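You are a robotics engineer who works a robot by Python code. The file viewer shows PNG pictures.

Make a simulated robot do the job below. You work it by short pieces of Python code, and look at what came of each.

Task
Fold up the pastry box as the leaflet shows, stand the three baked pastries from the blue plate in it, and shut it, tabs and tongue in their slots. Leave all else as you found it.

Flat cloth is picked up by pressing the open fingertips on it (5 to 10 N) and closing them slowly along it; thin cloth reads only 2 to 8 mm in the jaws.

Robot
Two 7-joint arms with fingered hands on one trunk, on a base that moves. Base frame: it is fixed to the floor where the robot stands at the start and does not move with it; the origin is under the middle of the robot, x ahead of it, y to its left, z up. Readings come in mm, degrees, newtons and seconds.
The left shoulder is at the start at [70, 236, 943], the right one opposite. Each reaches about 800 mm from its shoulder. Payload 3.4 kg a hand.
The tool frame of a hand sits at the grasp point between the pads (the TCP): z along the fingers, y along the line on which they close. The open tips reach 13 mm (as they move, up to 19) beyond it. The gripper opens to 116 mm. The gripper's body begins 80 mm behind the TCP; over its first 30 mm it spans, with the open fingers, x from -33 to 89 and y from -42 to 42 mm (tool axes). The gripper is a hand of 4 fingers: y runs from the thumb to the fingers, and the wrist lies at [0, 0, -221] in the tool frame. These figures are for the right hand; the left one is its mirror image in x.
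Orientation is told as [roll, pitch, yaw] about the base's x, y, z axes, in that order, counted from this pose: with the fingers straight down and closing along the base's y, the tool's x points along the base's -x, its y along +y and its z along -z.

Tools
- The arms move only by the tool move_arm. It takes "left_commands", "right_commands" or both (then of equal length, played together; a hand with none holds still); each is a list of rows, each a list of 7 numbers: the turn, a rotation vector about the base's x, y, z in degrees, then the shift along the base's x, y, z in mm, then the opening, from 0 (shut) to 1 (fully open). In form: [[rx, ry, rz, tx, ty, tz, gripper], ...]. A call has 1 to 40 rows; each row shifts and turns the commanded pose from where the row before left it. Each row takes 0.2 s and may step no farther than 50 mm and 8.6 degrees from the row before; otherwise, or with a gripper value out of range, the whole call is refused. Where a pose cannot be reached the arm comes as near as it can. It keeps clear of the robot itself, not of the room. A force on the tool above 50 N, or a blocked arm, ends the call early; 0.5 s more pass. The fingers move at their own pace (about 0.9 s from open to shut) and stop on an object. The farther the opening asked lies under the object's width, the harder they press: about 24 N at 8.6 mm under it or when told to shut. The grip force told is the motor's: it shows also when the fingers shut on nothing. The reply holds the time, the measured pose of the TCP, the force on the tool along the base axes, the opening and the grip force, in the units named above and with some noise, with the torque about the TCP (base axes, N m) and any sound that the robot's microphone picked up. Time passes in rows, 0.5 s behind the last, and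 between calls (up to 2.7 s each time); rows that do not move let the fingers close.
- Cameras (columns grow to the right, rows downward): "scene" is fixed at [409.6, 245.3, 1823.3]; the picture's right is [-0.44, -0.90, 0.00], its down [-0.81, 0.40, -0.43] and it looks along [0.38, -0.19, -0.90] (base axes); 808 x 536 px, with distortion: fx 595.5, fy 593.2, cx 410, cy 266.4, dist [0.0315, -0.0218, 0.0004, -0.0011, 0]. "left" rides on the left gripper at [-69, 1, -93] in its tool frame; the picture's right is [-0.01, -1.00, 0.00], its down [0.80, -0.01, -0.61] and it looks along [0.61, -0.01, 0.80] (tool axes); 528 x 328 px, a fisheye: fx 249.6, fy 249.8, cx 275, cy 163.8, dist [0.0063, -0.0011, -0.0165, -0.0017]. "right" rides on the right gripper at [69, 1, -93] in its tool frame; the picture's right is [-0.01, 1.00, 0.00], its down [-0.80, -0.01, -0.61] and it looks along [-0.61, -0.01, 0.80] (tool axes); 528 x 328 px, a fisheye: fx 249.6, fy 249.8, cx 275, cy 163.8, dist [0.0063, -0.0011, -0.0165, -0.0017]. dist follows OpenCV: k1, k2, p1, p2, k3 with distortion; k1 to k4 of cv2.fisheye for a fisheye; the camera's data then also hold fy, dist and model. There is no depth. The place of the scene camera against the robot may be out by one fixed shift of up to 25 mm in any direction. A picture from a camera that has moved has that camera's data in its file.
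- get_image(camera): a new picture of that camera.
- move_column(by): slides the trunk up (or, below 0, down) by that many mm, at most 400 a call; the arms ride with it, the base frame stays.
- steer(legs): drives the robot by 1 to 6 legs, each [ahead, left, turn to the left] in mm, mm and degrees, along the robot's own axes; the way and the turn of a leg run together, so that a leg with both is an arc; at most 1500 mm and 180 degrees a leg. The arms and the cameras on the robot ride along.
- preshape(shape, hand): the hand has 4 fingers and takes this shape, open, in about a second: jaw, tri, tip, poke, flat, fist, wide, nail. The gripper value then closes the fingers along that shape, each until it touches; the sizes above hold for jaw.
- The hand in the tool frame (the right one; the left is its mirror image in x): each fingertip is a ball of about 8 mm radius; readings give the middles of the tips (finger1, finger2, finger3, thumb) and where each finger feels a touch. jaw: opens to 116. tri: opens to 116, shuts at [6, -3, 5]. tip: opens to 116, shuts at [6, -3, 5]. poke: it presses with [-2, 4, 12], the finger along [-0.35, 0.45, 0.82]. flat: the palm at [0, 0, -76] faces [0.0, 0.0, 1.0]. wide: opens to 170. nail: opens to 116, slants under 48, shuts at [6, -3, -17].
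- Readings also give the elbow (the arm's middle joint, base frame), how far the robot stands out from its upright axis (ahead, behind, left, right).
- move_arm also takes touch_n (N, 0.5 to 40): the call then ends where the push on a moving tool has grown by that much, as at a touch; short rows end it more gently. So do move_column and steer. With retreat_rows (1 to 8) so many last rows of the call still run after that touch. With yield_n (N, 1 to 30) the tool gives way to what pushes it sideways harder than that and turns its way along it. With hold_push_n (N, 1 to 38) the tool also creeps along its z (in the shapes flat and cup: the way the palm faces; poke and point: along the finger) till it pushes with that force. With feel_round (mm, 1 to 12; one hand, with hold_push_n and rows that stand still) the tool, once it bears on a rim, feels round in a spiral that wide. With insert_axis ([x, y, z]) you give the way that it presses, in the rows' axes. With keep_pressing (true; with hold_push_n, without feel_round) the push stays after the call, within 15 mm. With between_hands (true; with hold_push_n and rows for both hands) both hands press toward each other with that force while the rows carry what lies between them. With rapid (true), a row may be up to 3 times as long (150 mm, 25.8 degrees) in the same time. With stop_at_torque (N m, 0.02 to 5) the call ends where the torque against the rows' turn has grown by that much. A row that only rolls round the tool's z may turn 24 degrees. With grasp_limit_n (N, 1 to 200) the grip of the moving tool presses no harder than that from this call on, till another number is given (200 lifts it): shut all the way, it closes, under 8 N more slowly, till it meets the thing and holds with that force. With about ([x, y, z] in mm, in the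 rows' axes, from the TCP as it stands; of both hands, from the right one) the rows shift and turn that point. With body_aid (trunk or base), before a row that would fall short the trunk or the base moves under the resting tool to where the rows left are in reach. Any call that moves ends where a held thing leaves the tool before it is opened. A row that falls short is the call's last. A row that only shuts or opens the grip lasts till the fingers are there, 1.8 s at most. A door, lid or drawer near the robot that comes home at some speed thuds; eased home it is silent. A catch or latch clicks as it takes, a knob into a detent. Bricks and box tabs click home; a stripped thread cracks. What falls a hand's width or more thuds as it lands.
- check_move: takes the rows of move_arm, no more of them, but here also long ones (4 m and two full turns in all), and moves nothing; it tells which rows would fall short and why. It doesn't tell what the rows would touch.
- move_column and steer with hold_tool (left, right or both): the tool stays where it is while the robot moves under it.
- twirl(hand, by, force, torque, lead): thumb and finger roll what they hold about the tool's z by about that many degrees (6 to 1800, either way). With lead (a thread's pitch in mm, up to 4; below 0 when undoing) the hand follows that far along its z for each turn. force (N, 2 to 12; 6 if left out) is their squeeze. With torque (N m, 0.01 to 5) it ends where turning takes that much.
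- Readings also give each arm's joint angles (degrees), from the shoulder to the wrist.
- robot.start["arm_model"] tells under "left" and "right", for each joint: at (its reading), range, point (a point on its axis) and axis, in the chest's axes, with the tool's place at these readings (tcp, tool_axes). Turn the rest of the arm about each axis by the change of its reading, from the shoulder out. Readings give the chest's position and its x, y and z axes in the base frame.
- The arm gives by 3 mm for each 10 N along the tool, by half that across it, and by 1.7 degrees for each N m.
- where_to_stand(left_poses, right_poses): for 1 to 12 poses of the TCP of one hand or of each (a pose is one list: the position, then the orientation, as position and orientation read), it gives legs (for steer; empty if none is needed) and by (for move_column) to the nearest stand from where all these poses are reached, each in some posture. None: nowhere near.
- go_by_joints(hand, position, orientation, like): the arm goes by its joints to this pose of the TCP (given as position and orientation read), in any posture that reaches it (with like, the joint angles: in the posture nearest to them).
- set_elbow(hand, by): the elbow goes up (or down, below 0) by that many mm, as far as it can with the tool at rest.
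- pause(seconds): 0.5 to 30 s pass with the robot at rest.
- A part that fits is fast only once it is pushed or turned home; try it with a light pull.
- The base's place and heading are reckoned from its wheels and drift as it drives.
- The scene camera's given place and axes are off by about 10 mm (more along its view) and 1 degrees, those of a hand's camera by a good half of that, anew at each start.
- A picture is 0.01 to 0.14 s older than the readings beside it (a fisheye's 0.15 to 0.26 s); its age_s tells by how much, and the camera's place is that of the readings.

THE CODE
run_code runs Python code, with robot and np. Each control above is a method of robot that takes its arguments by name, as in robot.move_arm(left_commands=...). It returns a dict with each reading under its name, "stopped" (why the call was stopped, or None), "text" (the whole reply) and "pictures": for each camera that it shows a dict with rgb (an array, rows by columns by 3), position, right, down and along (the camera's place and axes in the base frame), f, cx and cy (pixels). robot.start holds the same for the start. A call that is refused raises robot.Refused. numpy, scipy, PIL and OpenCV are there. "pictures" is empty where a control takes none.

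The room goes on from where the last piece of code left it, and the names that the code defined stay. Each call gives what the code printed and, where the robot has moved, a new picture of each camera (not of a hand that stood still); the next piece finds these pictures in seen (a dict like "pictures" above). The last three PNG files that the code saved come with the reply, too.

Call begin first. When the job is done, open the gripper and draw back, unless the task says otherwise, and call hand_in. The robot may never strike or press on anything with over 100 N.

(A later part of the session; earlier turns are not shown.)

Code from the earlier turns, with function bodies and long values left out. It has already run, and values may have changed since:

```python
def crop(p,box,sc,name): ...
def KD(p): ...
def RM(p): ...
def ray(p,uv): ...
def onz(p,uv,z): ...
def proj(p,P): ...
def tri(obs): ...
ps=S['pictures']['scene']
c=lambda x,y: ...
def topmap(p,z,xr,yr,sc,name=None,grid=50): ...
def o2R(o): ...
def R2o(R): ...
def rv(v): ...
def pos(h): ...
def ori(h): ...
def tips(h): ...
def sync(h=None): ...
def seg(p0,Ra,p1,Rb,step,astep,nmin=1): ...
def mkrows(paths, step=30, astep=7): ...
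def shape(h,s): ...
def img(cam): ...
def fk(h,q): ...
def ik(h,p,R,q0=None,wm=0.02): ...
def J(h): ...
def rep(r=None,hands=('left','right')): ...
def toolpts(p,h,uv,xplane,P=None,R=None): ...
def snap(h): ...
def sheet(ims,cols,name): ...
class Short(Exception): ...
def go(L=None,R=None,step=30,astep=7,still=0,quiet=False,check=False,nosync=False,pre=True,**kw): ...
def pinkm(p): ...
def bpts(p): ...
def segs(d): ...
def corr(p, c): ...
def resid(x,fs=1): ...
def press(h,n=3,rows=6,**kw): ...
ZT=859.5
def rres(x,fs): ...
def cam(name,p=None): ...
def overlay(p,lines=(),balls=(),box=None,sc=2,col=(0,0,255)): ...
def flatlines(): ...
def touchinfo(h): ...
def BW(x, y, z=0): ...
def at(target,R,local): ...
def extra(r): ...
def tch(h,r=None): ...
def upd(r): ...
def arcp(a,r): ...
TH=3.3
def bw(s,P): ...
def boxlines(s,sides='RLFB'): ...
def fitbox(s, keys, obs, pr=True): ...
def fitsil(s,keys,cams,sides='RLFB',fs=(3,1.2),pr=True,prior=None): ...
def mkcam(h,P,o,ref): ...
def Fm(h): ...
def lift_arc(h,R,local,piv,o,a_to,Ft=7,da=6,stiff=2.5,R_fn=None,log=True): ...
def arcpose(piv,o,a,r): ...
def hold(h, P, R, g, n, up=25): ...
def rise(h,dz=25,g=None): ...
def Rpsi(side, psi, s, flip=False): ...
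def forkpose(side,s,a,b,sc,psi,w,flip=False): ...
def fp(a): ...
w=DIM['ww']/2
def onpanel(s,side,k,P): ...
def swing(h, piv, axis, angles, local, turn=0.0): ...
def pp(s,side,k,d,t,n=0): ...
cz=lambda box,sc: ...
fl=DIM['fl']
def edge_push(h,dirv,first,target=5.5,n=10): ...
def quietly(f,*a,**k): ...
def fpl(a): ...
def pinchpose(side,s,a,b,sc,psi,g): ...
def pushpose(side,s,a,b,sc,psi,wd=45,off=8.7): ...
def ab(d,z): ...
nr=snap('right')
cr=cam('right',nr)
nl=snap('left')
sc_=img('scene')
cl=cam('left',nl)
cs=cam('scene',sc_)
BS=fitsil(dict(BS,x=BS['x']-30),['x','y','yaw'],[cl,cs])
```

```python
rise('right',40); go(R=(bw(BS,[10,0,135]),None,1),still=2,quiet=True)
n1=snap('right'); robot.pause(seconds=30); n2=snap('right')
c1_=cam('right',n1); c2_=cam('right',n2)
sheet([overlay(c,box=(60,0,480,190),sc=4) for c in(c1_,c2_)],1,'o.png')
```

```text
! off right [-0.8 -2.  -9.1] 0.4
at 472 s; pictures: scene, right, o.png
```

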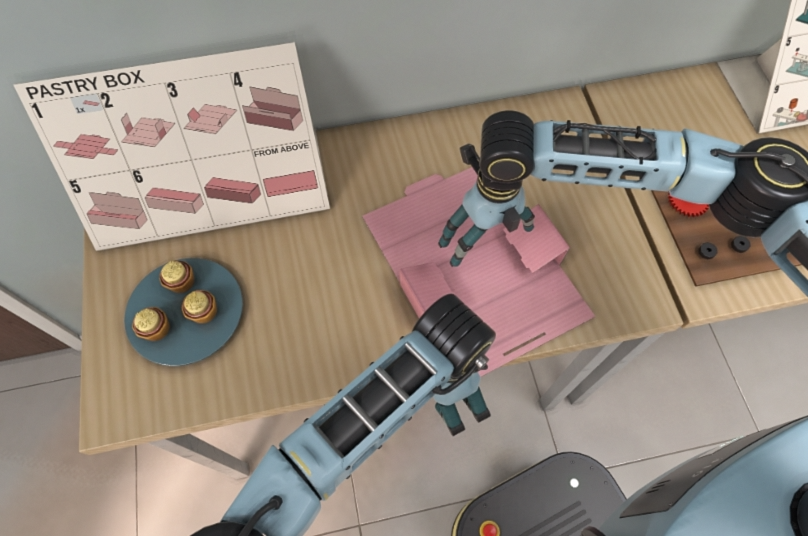

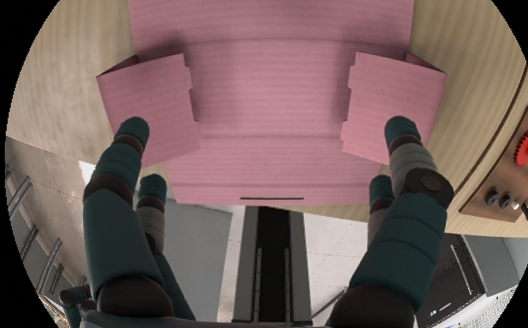

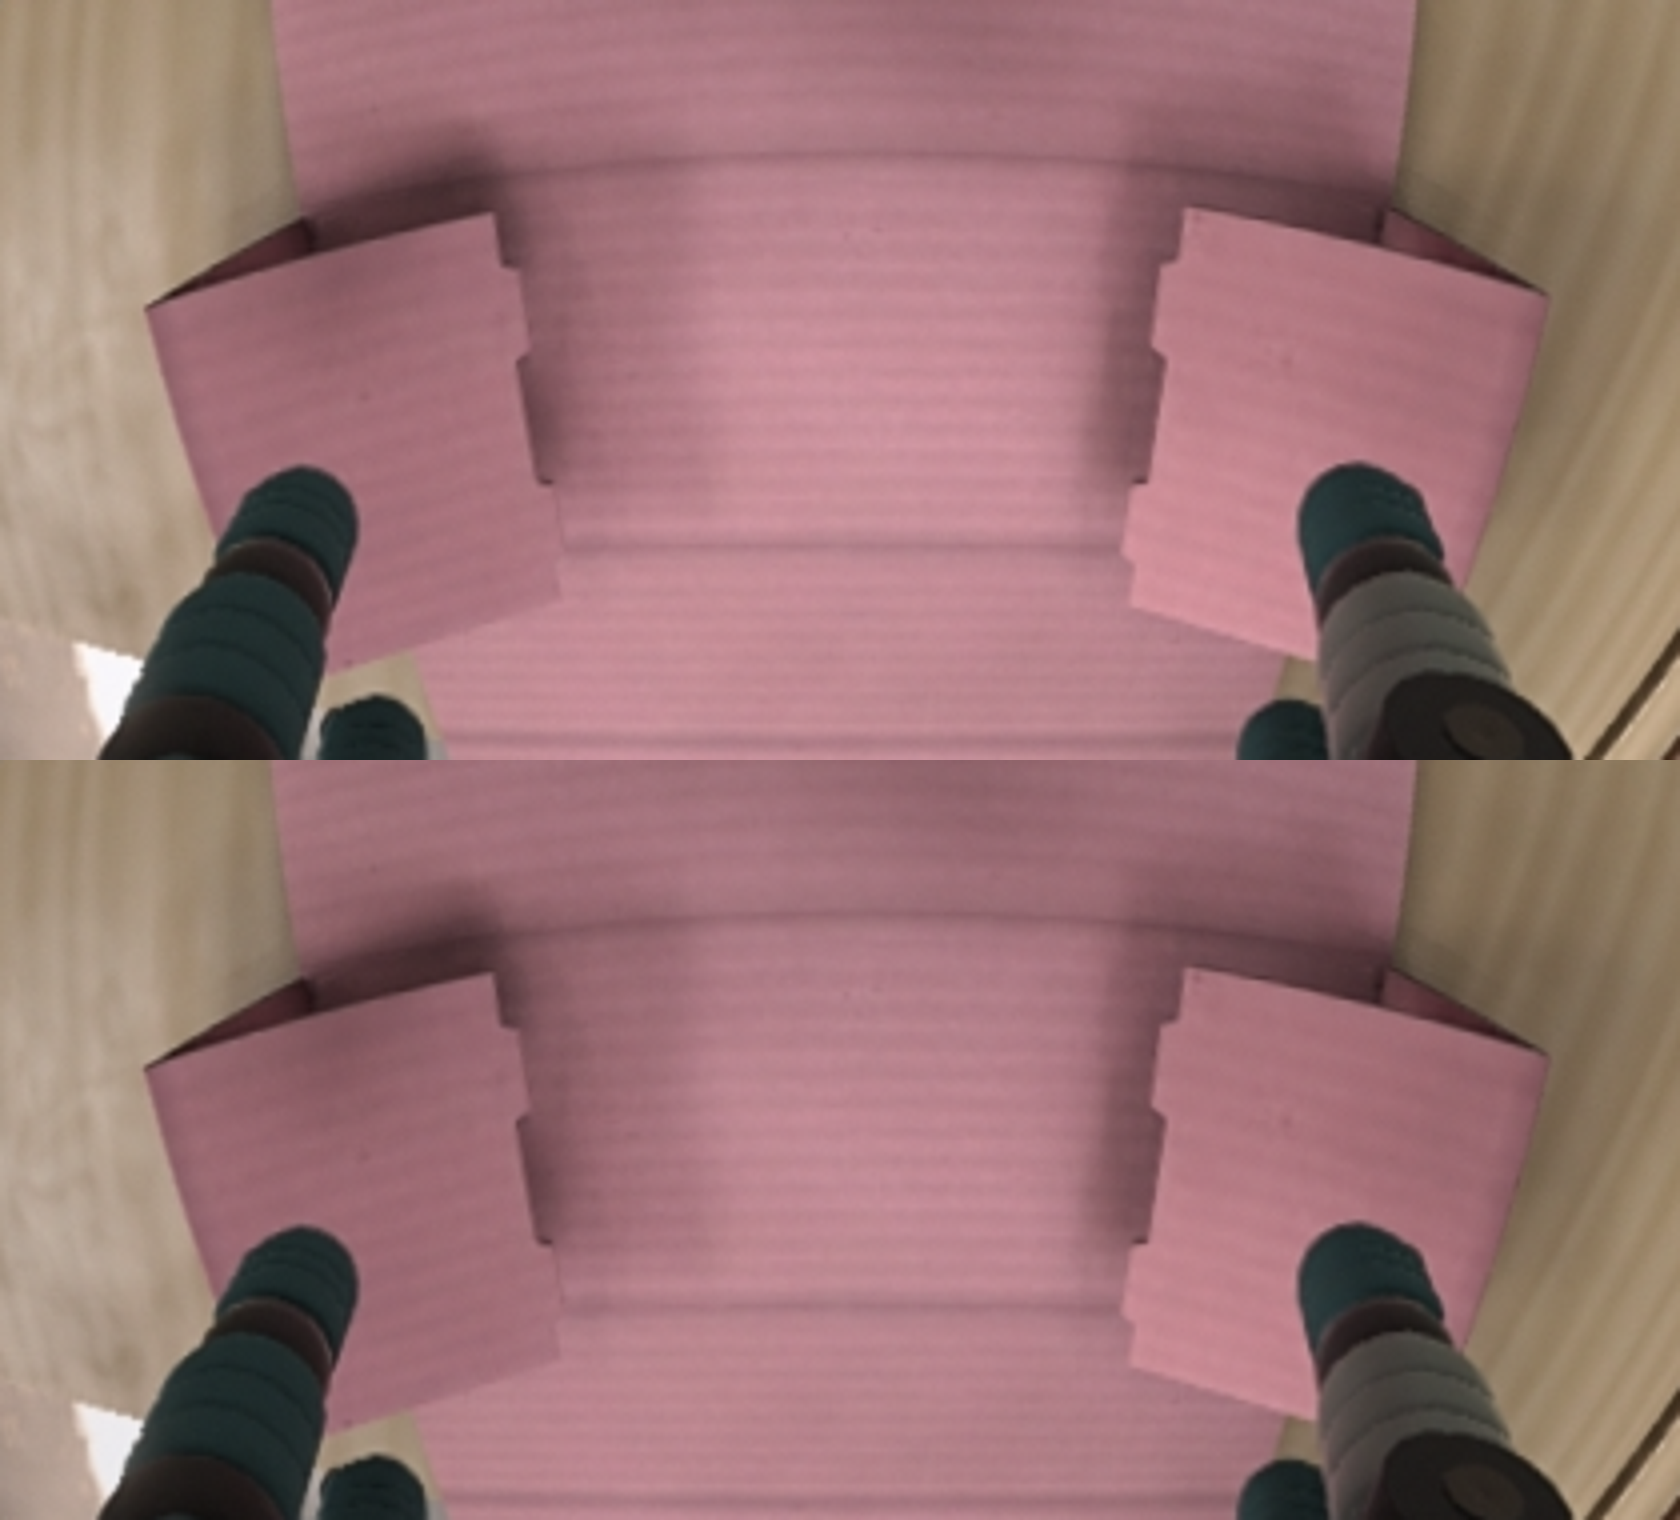

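```python
c4=cz((60,0),4)
q=fitsil(dict(BS,L1=88,L2=125,R1=88,R2=125),['x','y','yaw'],[c1_],sides='FB')
for sd,ob in(('L',[(146,310),(492,213),(560,598)]),('R',[(1549,296),(1186,207),(1131,605)])):
    q=fitbox(q,[sd+'1',sd+'2'],[(c1_,c4(*ob[0]),lambda s:pp(s,sd,2,0,w,-TH)),(c1_,c4(*ob[1]),lambda s:pp(s,sd,2,fl,w,-TH)),(c1_,c4(*ob[2]),lambda s:pp(s,sd,2,fl,-w,-TH))])
BS.update({k:q[k] for k in('L1','L2','R1','R2')})
```

```text
{'x': 733.1, 'y': -63.1, 'yaw': 0.5} med 0.3
{'L1': 88.3, 'L2': 122.0} res [ 0.3  0.1 -0.   0.2 -0.2  0.1]
{'R1': 85.6, 'R2': 122.1} res [-0.3  0.7  0.3  0.4 -0.2 -0.1]
at 472 s; pictures: none, as the robot has not moved
```

```python
BS.update(x=735.0,y=-65.5)
go(R=(bw(BS,[0,-130,150]),o2R([0,0,-90]),45/116),astep=8,quiet=True); go(R=(None,Rpsi('R',72,BS),45/116),astep=8,quiet=True)
shape('left','jaw'); go(L=(bw(BS,[-100,110,130]),o2R([-22,0,0.5]),0.12),quiet=True)
hold('left',bw(BS,[-82,100,0]),o2R([-22,0,0.5]),0.12,16)
def wallpose(side,s,a,sc,psi,wd=45,off=8.3):
    q=dict(s,**{side+'1':a}); c=pp(q,side,1,sc,0,-(TH+off)); R=Rpsi(side,psi,s)
    return (at(c,R,[0,(-1 if side=='R' else 1)*(wd/2+8),5]),R,wd/116)
def overbend(side,amax):
    h={'R':'right','L':'left'}[side]; K=side
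    P=wallpose(side,BS,76,54,70); go(**{K:(P[0]+[0,0,50],P[1],P[2])},quiet=True); go(**{K:P},step=8,quiet=True)
    for lg in((85,95,105,115),(122,129,136),(143,amax)):
        r=go(**{K:[wallpose(side,BS,a,54,70+12*(a-76)/74) for a in lg]},step=4,still=3); print(tch(h))
        if np.linalg.norm(Fm(h))>12: break
    n_=snap(h); robot.pause(seconds=2)
    go(**{K:[wallpose(side,BS,a,54,75) for a in (135,120,105,90)]},step=6,quiet=True); rise(h,70)
    go(**{K:(bw(BS,[0,(-70 if side=='R' else 70),160]),Rpsi(side,90,BS),None)},still=2,quiet=True)
    m_=snap(h); return cam(h,n_),cam(h,m_)
ca,cb=overbend('R',150)
sheet([overlay(ca,boxlines(dict(BS,R1=150,R2=55),'R'),box=(20,0,420,280),sc=2.3),overlay(cb,boxlines(dict(BS,R1=110,R2=78),'R'),box=(100,0,366,186),sc=3.46)],2,'o.png')
```

```text
left jaw [[-19.4, 64.5, 5.1], [19.0, 64.7, 3.9], [19.3, -65.3, 4.1], [-18.9, -63.5, 4.5]] 112.4
L [650.5, 19.0, 882.9] [-21.3, -0.1, 0.5] F [-0.76, 3.79, 13.99] T [0.21, 0.0, 0.06] w 13.0 gf 0.1
R [736.2, -155.6, 926.9] [13.6, -0.2, 0.5] F [0.7, -1.43, 0.1] T [-0.04, 0.06, 0.0] w 46.0 gf 0.1
[None, None, [0.0, 7.0, 6.0], [-0.0, 6.0, 4.0]]
R [737.2, -136.6, 917.6] [10.0, 0.0, 0.4] F [0.04, -4.0, 1.26] T [-0.06, -0.01, 0.01] w 45.5 gf 0.1
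[None, None, [0.0, 4.0, 5.0], [0.0, 4.0, 6.0]]
  ! off right [ 1.2 -3.7  5.1] 1.1
R [736.7, -130.7, 911.2] [6.9, -0.3, 0.4] F [0.61, -8.91, 14.15] T [-0.55, 0.0, 0.05] w 43.6 gf 1.8
[None, None, [3.0, -0.0, 6.0], [2.0, -0.0, 7.0]]
STOP: stopped in row 11 (right hand): the held thing left the tool; the commanded pose is now the measured one
R [733.4, -164.9, 922.6] [16.2, 0.0, 0.5] F [0.2, -0.1, -0.1] T [-0.03, -0.02, 0.01] w 45.4 gf 0.0
Traceback (most recent call last):
  File "code47", line 19, in <module>
    ca,cb=overbend('R',150)
          ~~~~~~~~^^^^^^^^^
  File "code47", line 16, in overbend
    go(**{K:[wallpose(side,BS,a,54,75) for a in (135,120,105,90)]},step=6,quiet=True); rise(h,70)
    ~~^^^^^^^^^^^^^^^^^^^^^^^^^^^^^^^^^^^^^^^^^^^^^^^^^^^^^^^^^^^^^^^^^^^^^^^^^^^^^^^
  File "code11", line 32, in go
    if 'touch_n' not in kw: rep(r,list(rows)); raise Short()
                                               ^^^^^^^^^^^^^
Short
at 505 s; pictures: scene, right, left
```

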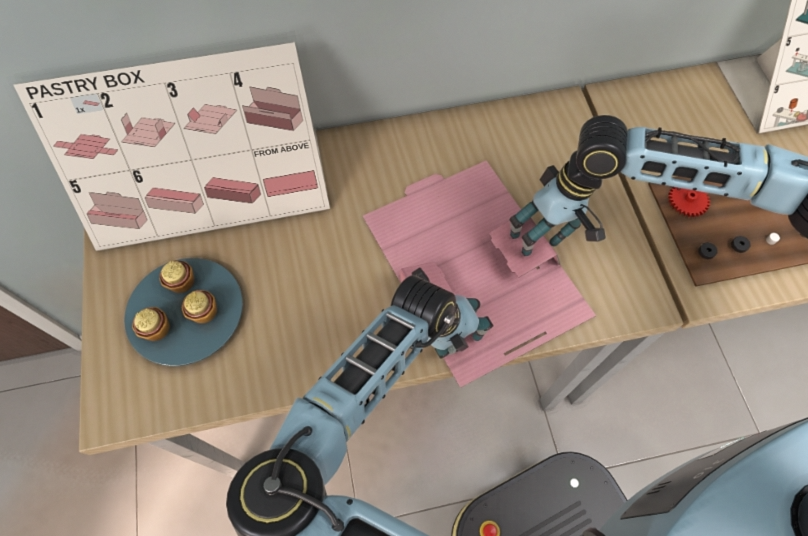

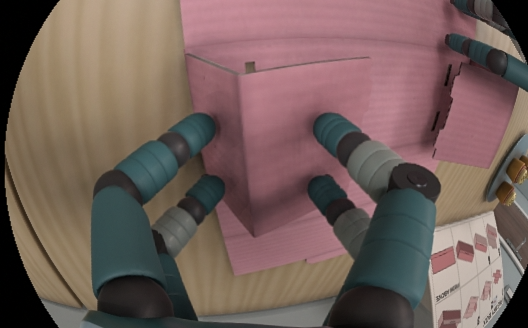

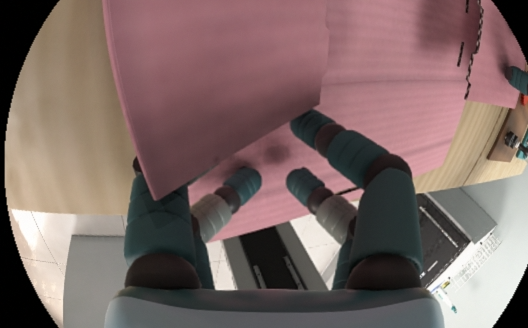

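```python
go(R=(pos('right')+[0,-12,5],None,None),step=6,quiet=True); rise('right',60)
go(R=(bw(BS,[0,-70,150]),Rpsi('R',90,BS),1),still=2,quiet=True)
m_=snap('right'); cb=cam('right',m_)
overlay(cb,box=(150,0,400,200),sc=4).save('o.png')
```

```text
at 510 s; pictures: scene, right, o.png
```

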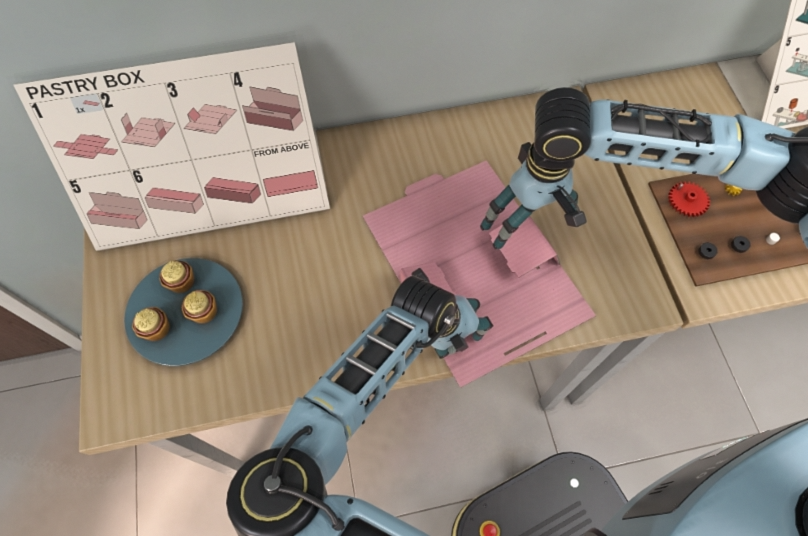

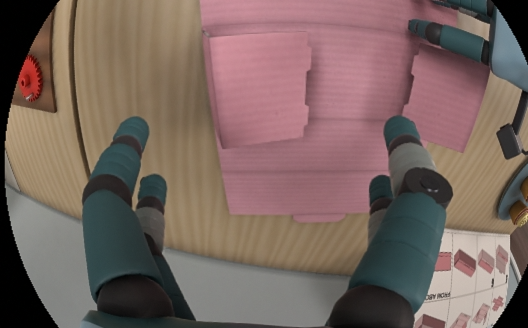

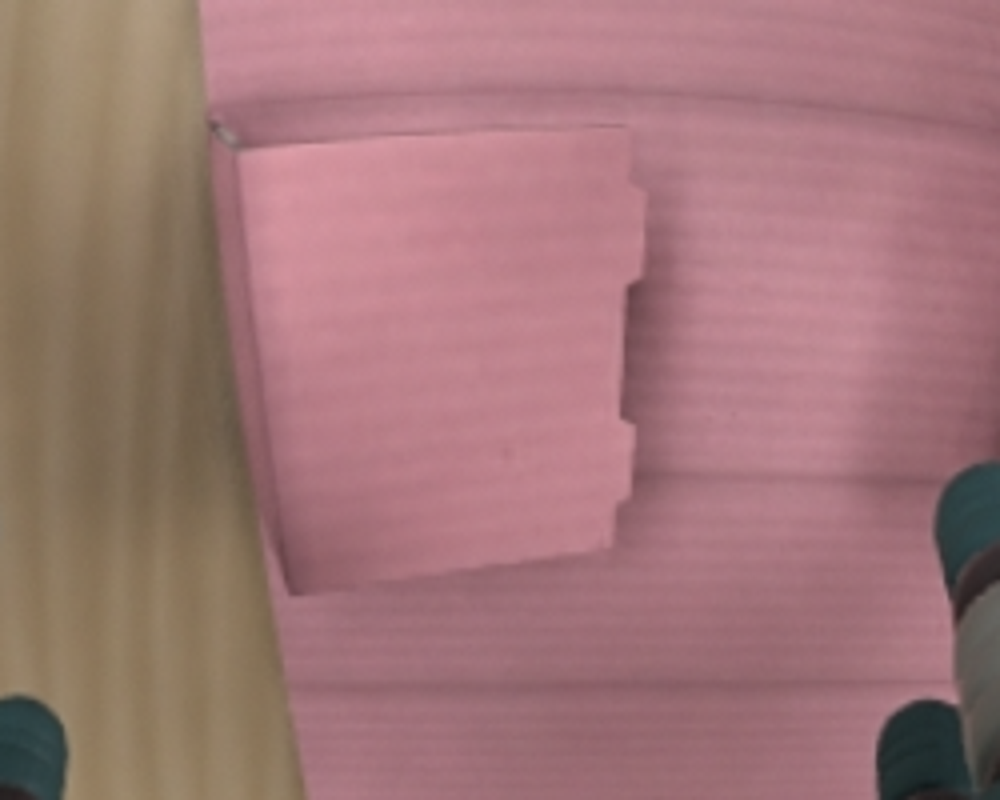

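```python
c4=cz((150,0),4)
q=fitsil(dict(BS,R1=110,R2=85),['x','y','yaw'],[cb,cam('scene')],sides='FB')
q=fitbox(q,['R1','R2'],[(cb,c4(242,151),lambda s:pp(s,'R',2,0,-w,-TH)),(cb,c4(296,596),lambda s:pp(s,'R',2,0,w,-TH)),(cb,c4(628,128),lambda s:pp(s,'R',2,fl,-w,-TH)),(cb,c4(611,547),lambda s:pp(s,'R',2,fl,w,-TH))])
```

```text
{'x': 733.8, 'y': -65.9, 'yaw': 0.8} med 0.39
{'R1': 110.1, 'R2': 85.1} res [-0.5  0.2 -0.3 -0.7  0.4 -0.3  0.3 -0.5]
at 510 s; pictures: none, as the robot has not moved
```

```python
BS.update(x=734.5,y=-65.9,yaw=0.8,R1=110,R2=85)
def tuck(side):
    h={'R':'right','L':'left'}[side]; K=side; a0,b0=BS[side+'1'],BS[side+'2']
    P=pushpose(side,BS,a0,b0,50,100,off=24); go(**{K:(P[0]+[0,0,30],P[1],P[2])},still=2,quiet=True); go(**{K:P},step=10,quiet=True)
    go(**{K:[pushpose(side,BS,a,b,50,100) for a,b in ((a0,b0),(a0+4,b0+12),(113,110),(108,120))]},step=4,still=3); print(tch(h))
    for d,z in((62,5),(54,4),(48,3),(44,2.5),(41.5,2),(39.5,1),(38,0),(37,-1)):
        a_,b_=ab(d,z); r=go(**{K:pushpose(side,BS,a_,b_,49,102)},step=2,still=3); print(d,round(a_),round(b_))
        if np.linalg.norm(Fm(h))>12 or 'click' in r['text']: break
    n_=snap(h); return cam(h,n_)
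ca=tuck('R')
overlay(ca,boxlines(dict(BS,R1=92,R2=149.5),'R'),box=(20,0,370,280),sc=2.5).save('o.png')
```

```text
R [734.9, -105.2, 893.9] [-10.1, -0.3, 0.8] F [-0.11, 0.75, 0.56] T [-0.01, 0.01, -0.02] w 44.7 gf 0.1
[None, None, [2.0, -3.0, 9.0], None]
R [736.1, -117.1, 891.8] [-12.1, -0.1, 1.0] F [-0.49, 1.06, 0.44] T [-0.05, -0.03, 0.0] w 45.1 gf 0.0
62 101 130
R [734.7, -121.4, 893.3] [-12.0, -0.1, 1.0] F [0.48, 1.07, 0.57] T [0.04, -0.04, 0.02] w 45.1 gf 0.1
54 96 137
R [735.6, -129.2, 894.4] [-12.1, -0.1, 0.9] F [-1.06, 1.82, 1.53] T [-0.04, 0.01, -0.04] w 44.3 gf 0.1
48 93 142
R [735.5, -130.0, 891.0] [-12.2, -0.1, 1.0] F [-0.09, 2.21, 2.87] T [-0.07, 0.0, -0.01] w 45.0 gf 0.0
44 90 146
R [734.3, -133.9, 891.1] [-12.1, 0.0, 0.9] F [0.23, 1.18, 0.76] T [-0.01, -0.01, -0.01] w 45.2 gf 0.2
41.5 88 148
R [735.2, -135.1, 890.1] [-12.1, -0.1, 0.9] F [-0.56, 1.29, 1.37] T [-0.01, -0.03, -0.02] w 45.2 gf 0.1
39.5 88 149
  >> ['heard: click, click']
R [736.8, -135.5, 888.8] [-12.1, 0.0, 0.9] F [-0.49, 1.02, 1.05] T [-0.06, 0.06, 0.01] w 45.4 gf 0.0
38 88 151
at 527 s; pictures: scene, right, o.png
```

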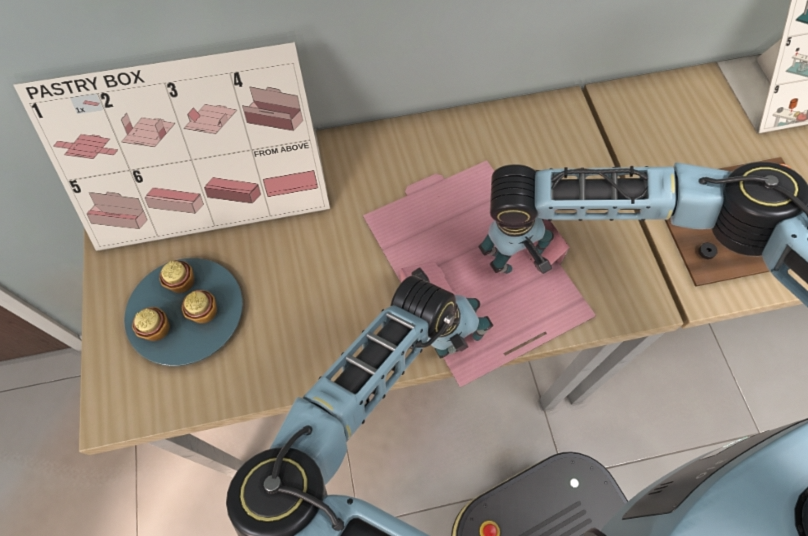

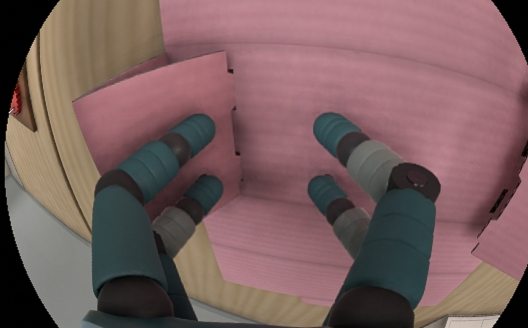

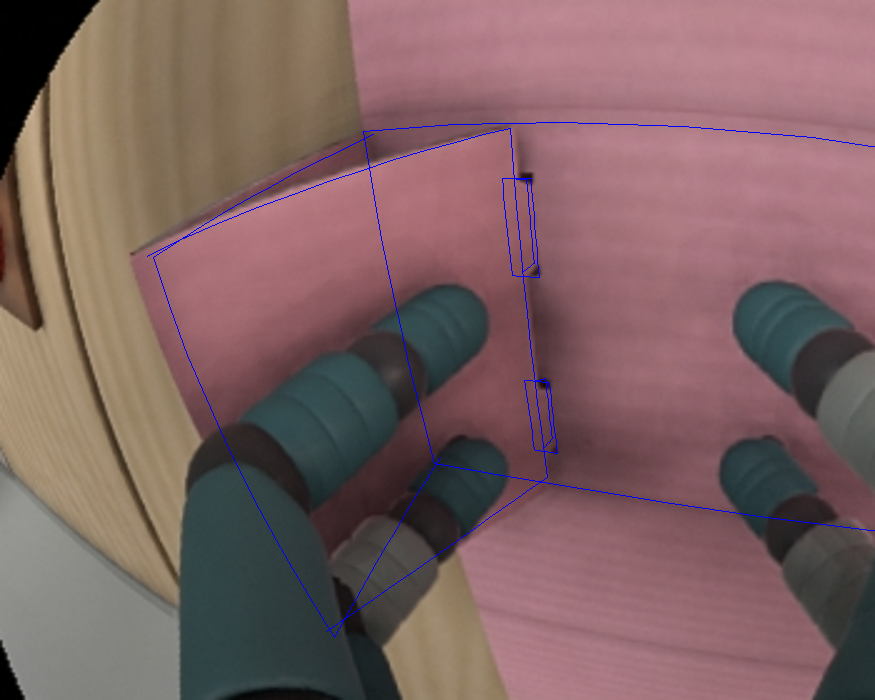

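```python
BS.update(R1=92,R2=149.5)
go(R=[(pos('right')+[0,8,6],None,None),(pos('right')+[0,20,100],None,None)],step=8,quiet=True)
refR=cam('right',snap('right'))
go(R=(bw(BS,[-100,-110,130]),o2R([22,0,0.5]),0.12),quiet=True)
hold('right',bw(BS,[-88,-105,0]),o2R([22,0,0.5]),0.12,16)
go(L=(pos('left')+[-15,15,45],None,None),step=12,quiet=True); go(L=(bw(BS,[-100,130,150]),None,None),quiet=True)
go(L=(bw(BS,[0,130,150]),Rpsi('L',72,BS),45/116),still=2,quiet=True)
side,h,K='L','left','L'
P=wallpose(side,BS,78,54,70); go(L=(P[0]+[0,0,50],P[1],P[2]),quiet=True); go(L=P,step=8,quiet=True)
for lg in((85,95,105,115),(122,129,134),(137,),(140,),(143,)):
    r=go(L=[wallpose(side,BS,a,54,70+12*(a-76)/74) for a in lg],step=4,still=3); print(lg[-1],tch(h))
    if np.linalg.norm(Fm(h))>7: break
ca=cam('left',snap('left')); robot.pause(seconds=2)
for a in (125,110,95):
    try: go(L=wallpose(side,BS,a,54,75),step=6,quiet=True)
    except Short: pass
rise(h,70); go(L=(bw(BS,[0,70,150]),Rpsi(side,90,BS),1),still=2,quiet=True)
cb=cam('left',snap('left'))
sheet([overlay(ca,boxlines(dict(BS,L1=138,L2=68),'L'),box=(20,0,420,280),sc=2.),overlay(cb,box=(150,0,400,200),sc=4)],2,'o.png')
```

```text
R [648.7, -156.5, 882.8] [22.0, 0.0, 0.6] F [-1.33, -3.43, 14.14] T [-0.17, 0.15, 0.0] w 14.2 gf 0.0
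  ! off left [-0.6 -2.3 -8.9] 0.4
  ! off left [0.6 3.  1.3] 0.3
L [731.7, 25.3, 927.6] [-14.2, 0.0, 0.7] F [-0.35, 1.24, 0.13] T [0.02, 0.03, -0.01] w 44.9 gf 0.0
115 [[0.0, -6.0, 4.0], [-1.0, -5.0, 3.0], None, None]
L [734.9, 6.9, 917.5] [-10.8, 0.2, 0.7] F [0.05, 3.13, 1.88] T [0.11, 0.04, -0.01] w 44.9 gf 0.0
134 [[1.0, -4.0, 4.0], [-0.0, -3.0, 4.0], None, None]
L [733.1, 3.6, 916.1] [-10.4, -0.1, 0.7] F [1.01, 3.06, 1.69] T [0.08, 0.01, -0.03] w 44.1 gf 0.1
137 [[-0.0, -4.0, 7.0], [-1.0, -3.0, 4.0], None, None]
L [732.6, 4.3, 914.1] [-9.5, 0.0, 0.7] F [0.35, 2.46, 3.24] T [0.08, -0.06, 0.02] w 43.8 gf 0.1
140 [[-1.0, -4.0, 5.0], [-1.0, -3.0, 6.0], None, None]
L [734.6, -0.7, 913.0] [-9.5, 0.2, 0.7] F [-0.52, 3.2, 3.88] T [0.11, -0.04, -0.01] w 45.4 gf 0.0
143 [[0.0, -3.0, 6.0], [-0.0, -3.0, 6.0], None, None]
at 567 s; pictures: scene, right, left, o.png
```

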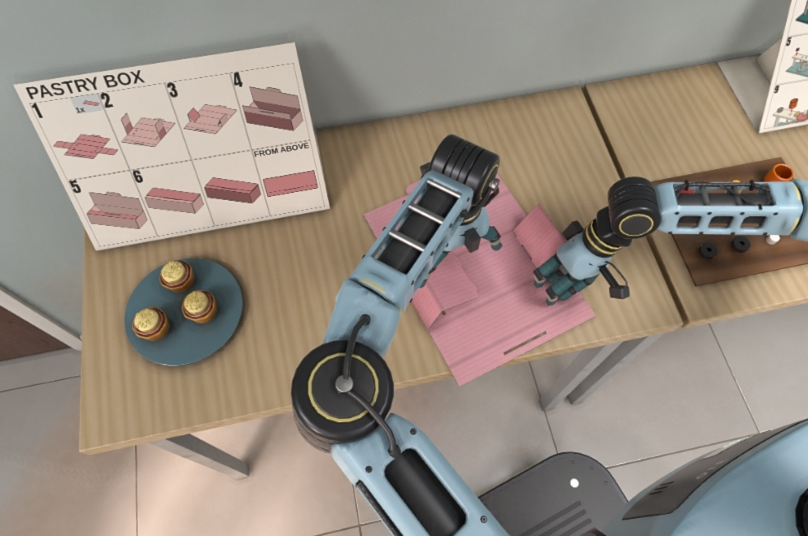

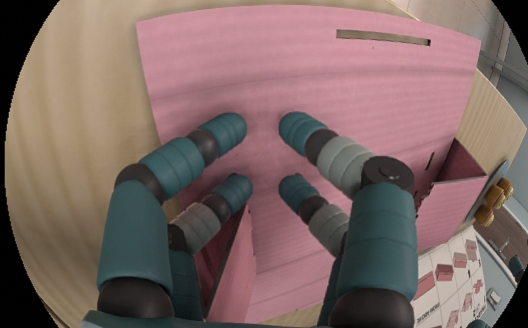

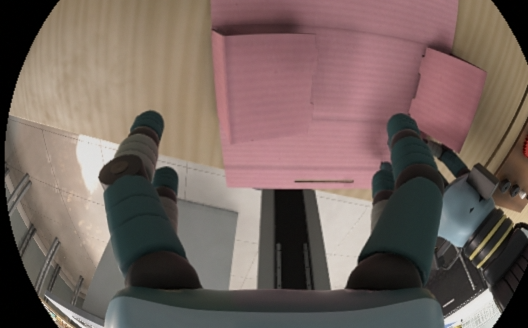

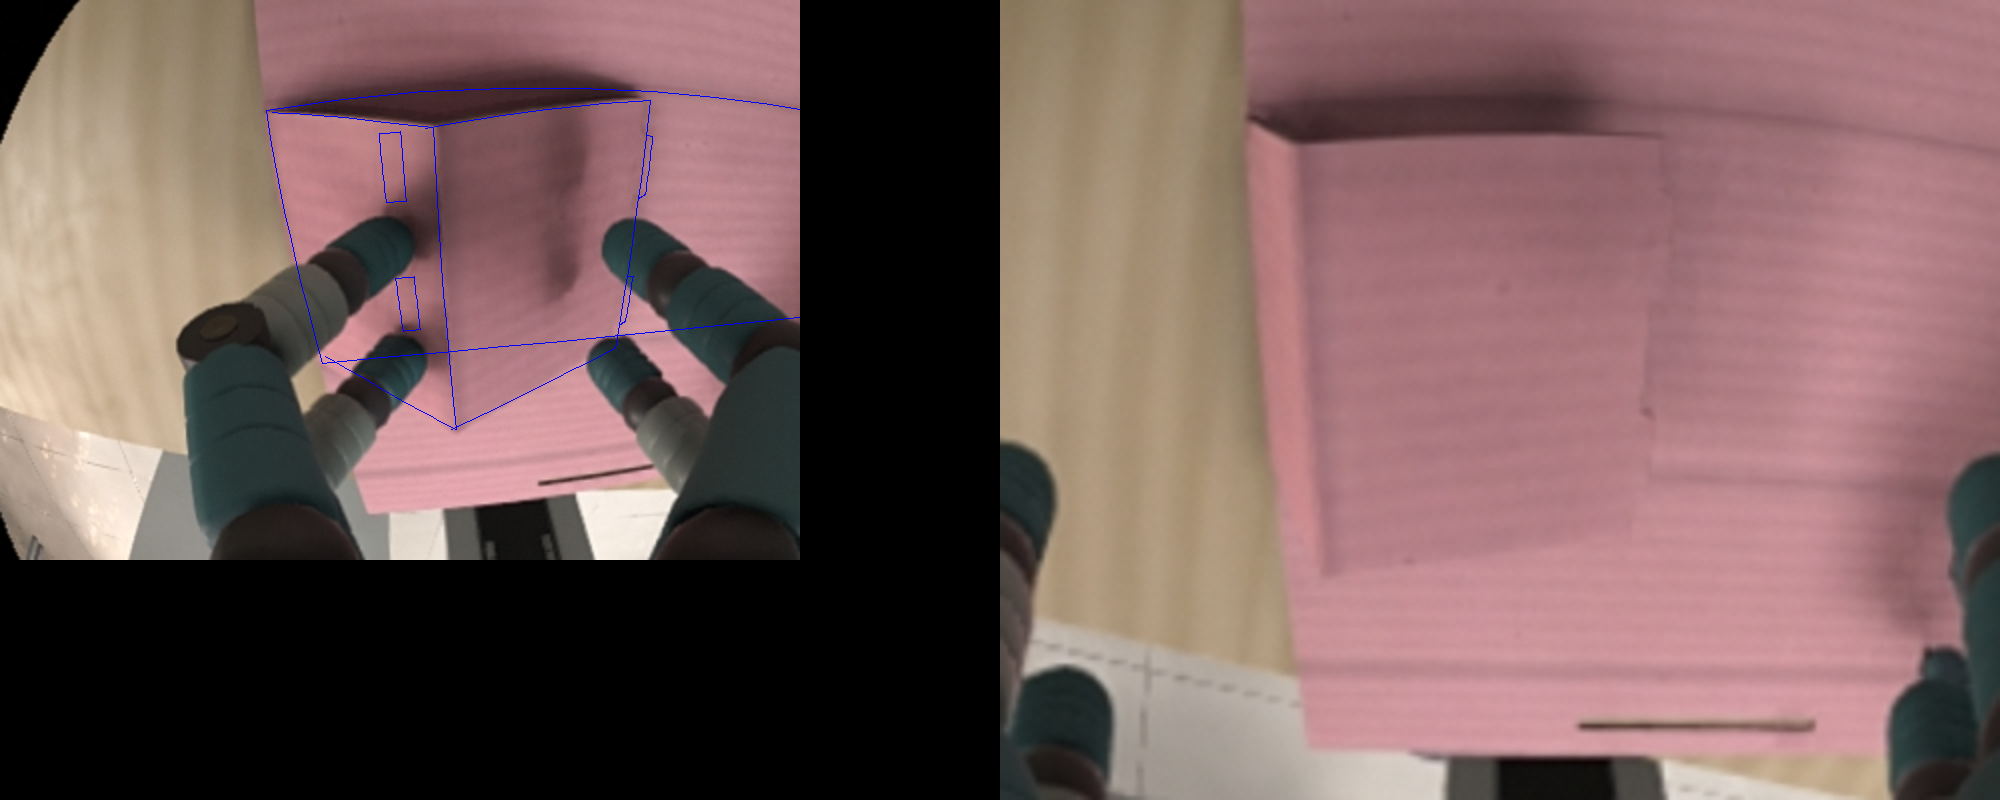

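```python
c5=cz((150-250,0),4)
q=fitbox(dict(BS,L1=108,L2=88),['L1','L2'],[(cb,c5(1298,143),lambda s:pp(s,'L',2,0,w,-TH)),(cb,c5(1325,577),lambda s:pp(s,'L',2,0,-w,-TH)),(cb,c5(1660,137),lambda s:pp(s,'L',2,fl,w,-TH))])
sheet([overlay(cb,box=(390,30,500,170),sc=6),overlay(cb,boxlines(BS,'R'),box=(390,30,500,170),sc=6),overlay(cam('right'),boxlines(BS,'R'),box=(180,190,290,328),sc=6)],3,'o.png')
```

```text
{'L1': 111.1, 'L2': 86.8} res [-0.4  2.2  1.2  1.7 -0.1  0.4]
at 567 s; pictures: o.png
```

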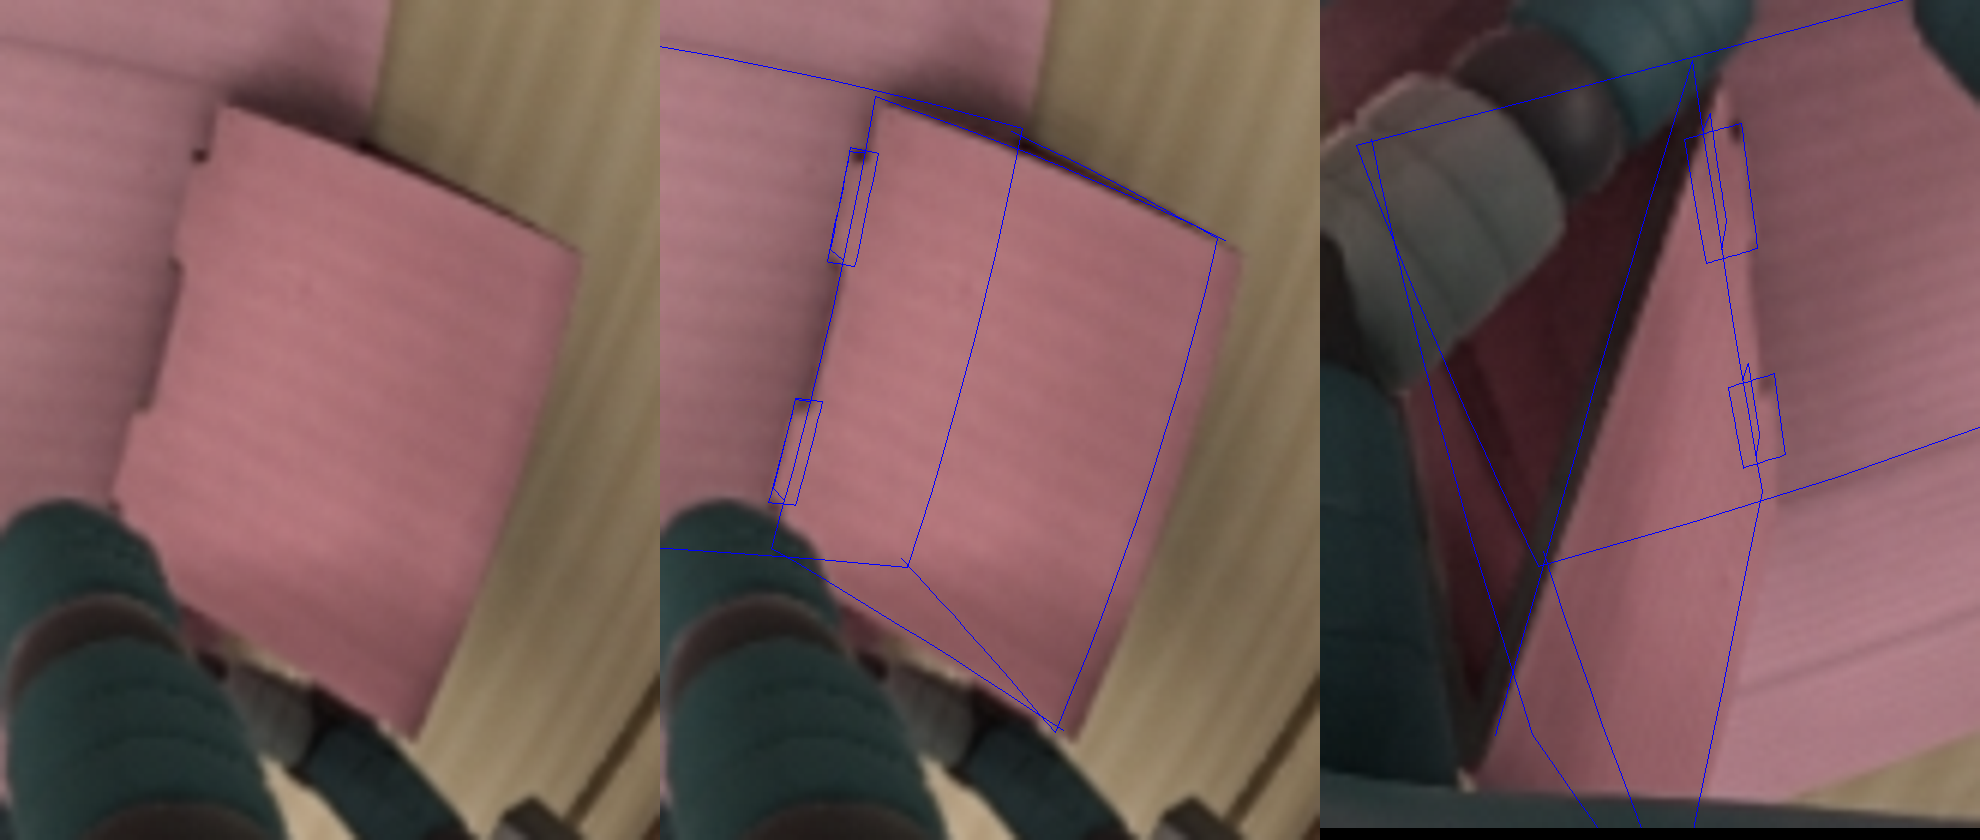

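```python
BS.update(L1=111,L2=86.8,x=734.2)
ca=tuck('L'); BS.update(L1=92,L2=149.5)
go(L=[(pos('left')+[0,-8,6],None,None),(pos('left')+[0,-20,70],None,None)],step=8,quiet=True)
refL=cam('left',snap('left')); robot.pause(seconds=30); robot.pause(seconds=30); c2_=cam('left',snap('left'))
sheet([overlay(c,box=b,sc=5) for b in((70,10,250,190),(370,30,528,210)) for c in(refL,c2_)],2,'o.png')
```

```text
L [734.6, -27.2, 892.5] [9.7, -0.1, 0.8] F [-0.23, -0.73, 0.67] T [-0.01, -0.02, 0.0] w 43.7 gf 0.1
[[-3.0, 2.0, 9.0], None, None, None]
L [733.9, -16.0, 894.6] [11.6, 0.2, 0.7] F [0.37, -0.94, 0.72] T [0.03, 0.03, -0.06] w 43.7 gf 0.1
62 101 130
L [733.1, -8.6, 895.9] [11.6, 0.2, 0.6] F [0.74, -1.42, 1.44] T [0.02, -0.03, -0.04] w 44.0 gf 0.1
54 96 137
L [734.1, -5.0, 892.6] [11.9, 0.2, 0.5] F [-0.31, -2.45, 4.3] T [0.14, -0.05, -0.04] w 43.8 gf 0.1
48 93 142
L [733.2, 0.3, 891.8] [11.9, 0.2, 0.6] F [0.38, -2.12, 3.23] T [0.09, -0.06, -0.03] w 43.6 gf 0.0
44 90 146
  >> ['heard: click, click']
L [731.9, 1.6, 889.5] [11.5, 0.1, 0.6] F [0.3, -1.37, 0.69] T [0.03, -0.01, -0.05] w 44.1 gf 0.1
41.5 88 148
at 646 s; pictures: scene, left, o.png
```

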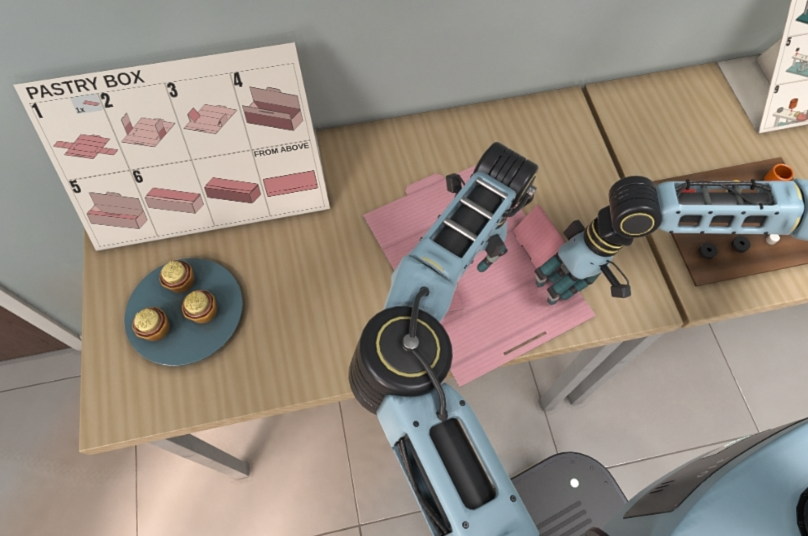

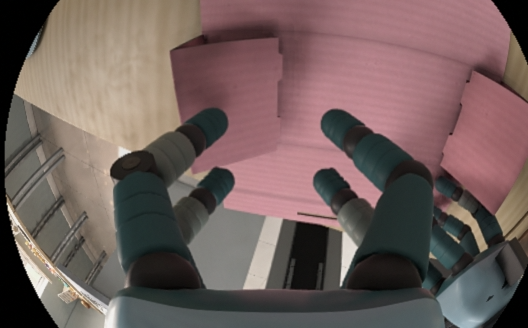

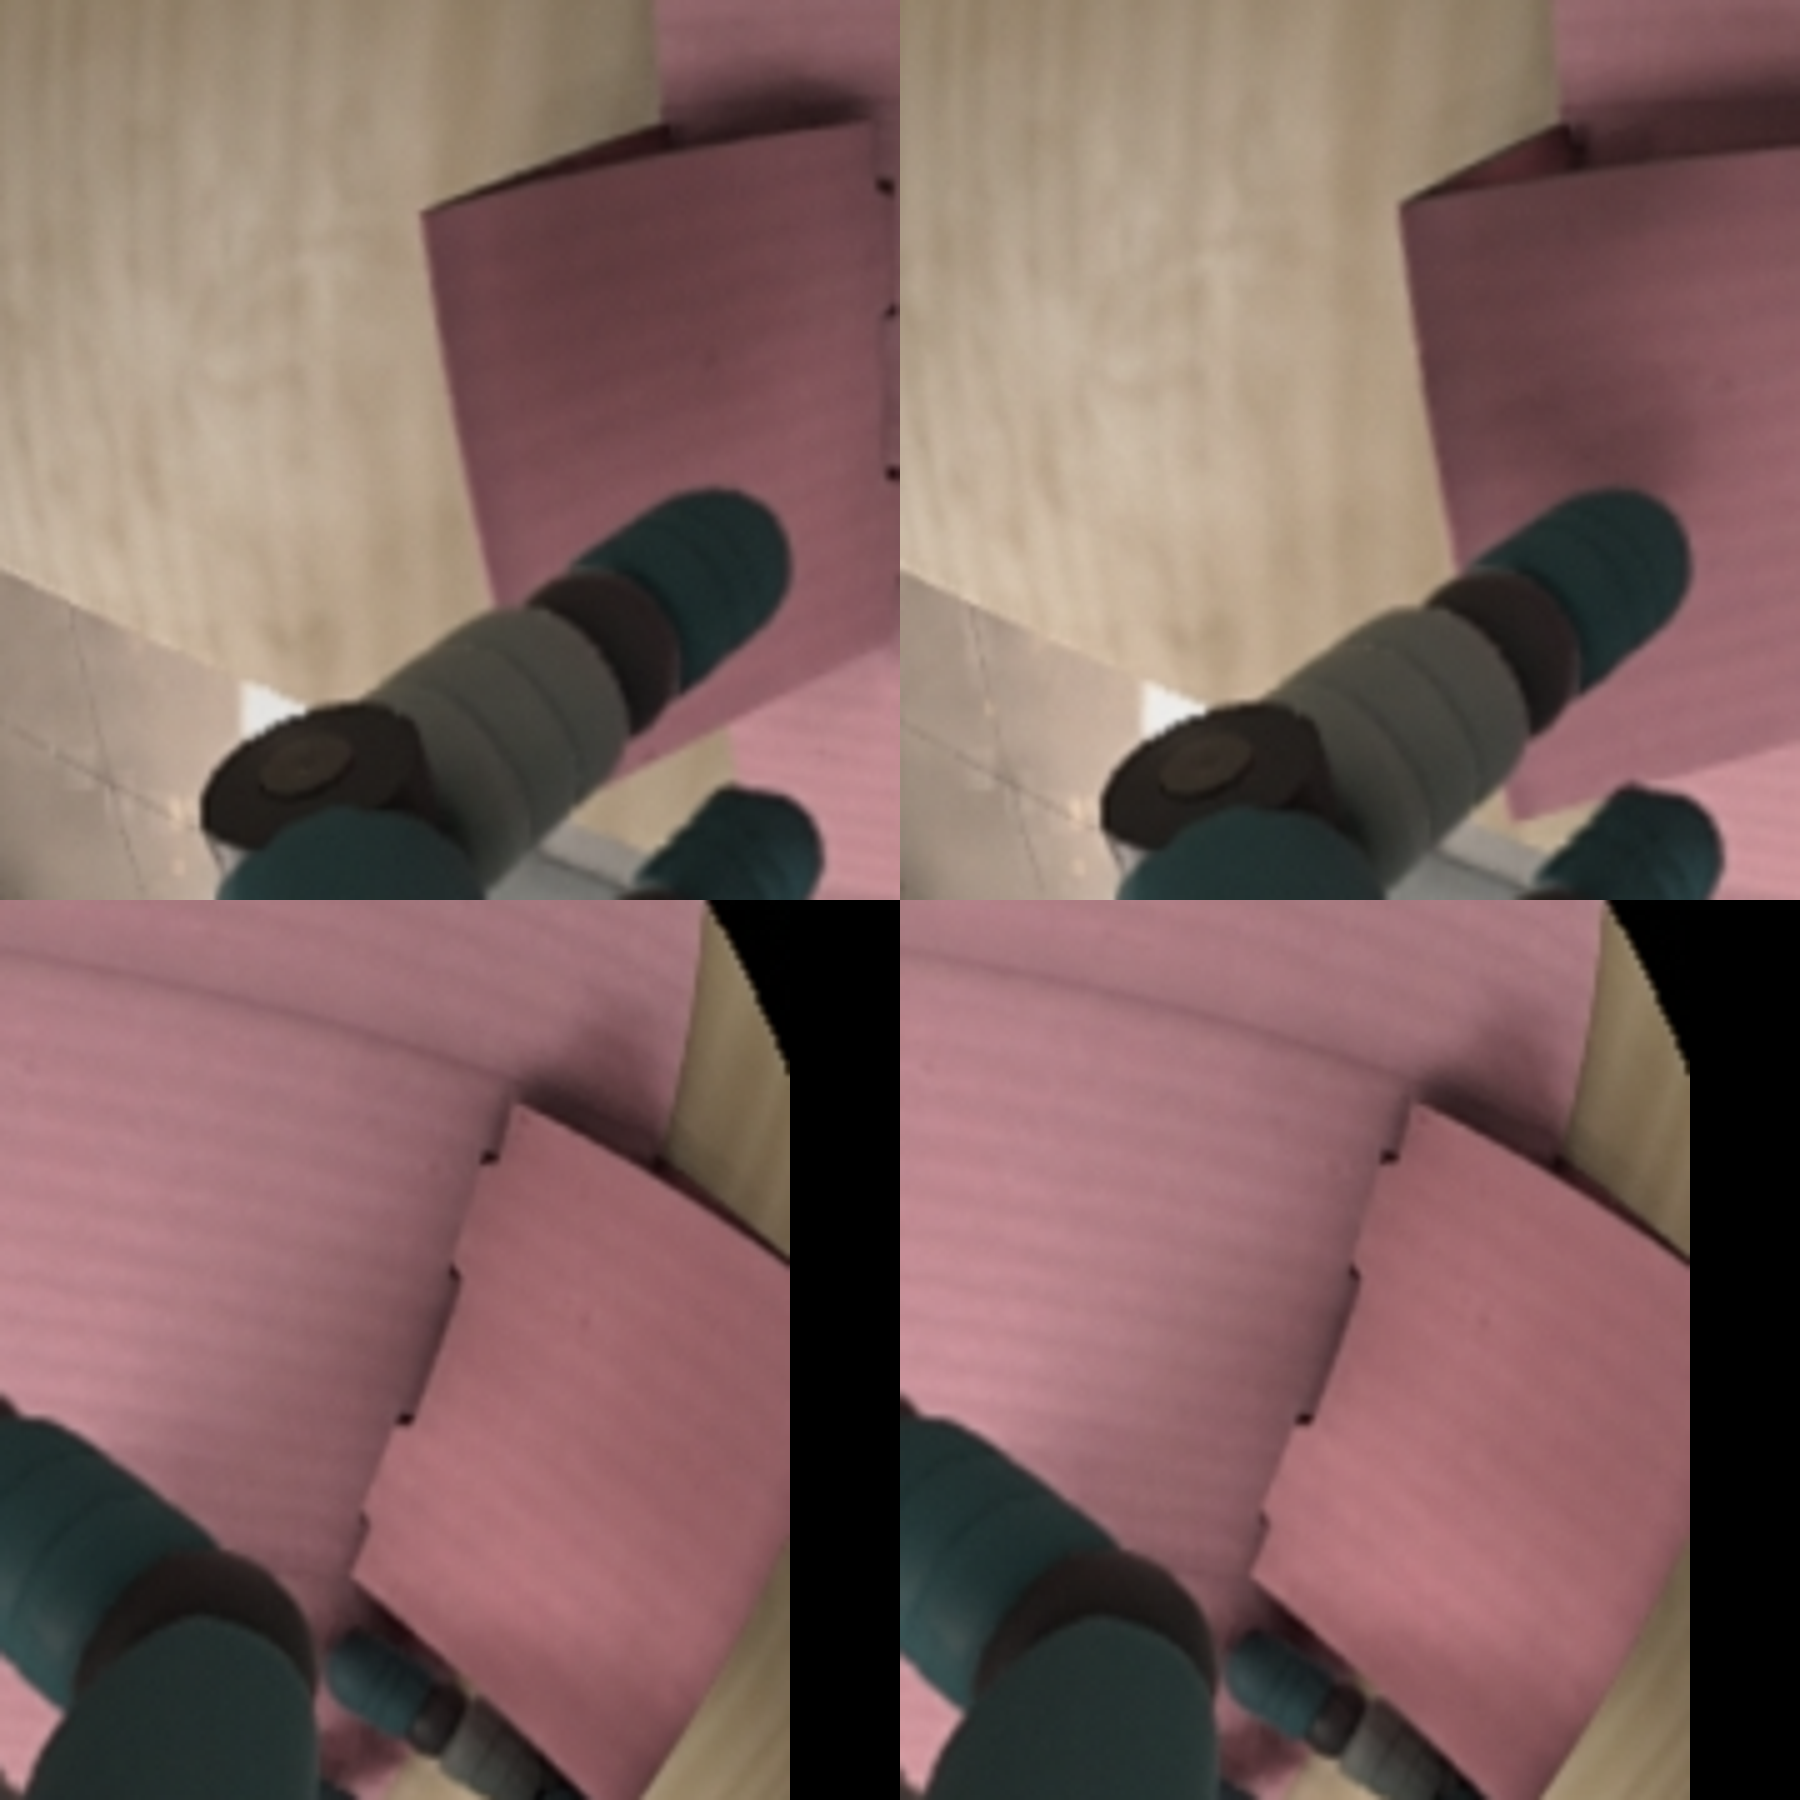

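```python
sheet([overlay(c,box=(130,10,330,190),sc=4.8) for c in(refL,c2_)]+[overlay(refR,box=(100,10,300,190),sc=4.8)],2,'o.png')
```

```text
at 646 s; pictures: o.png
```

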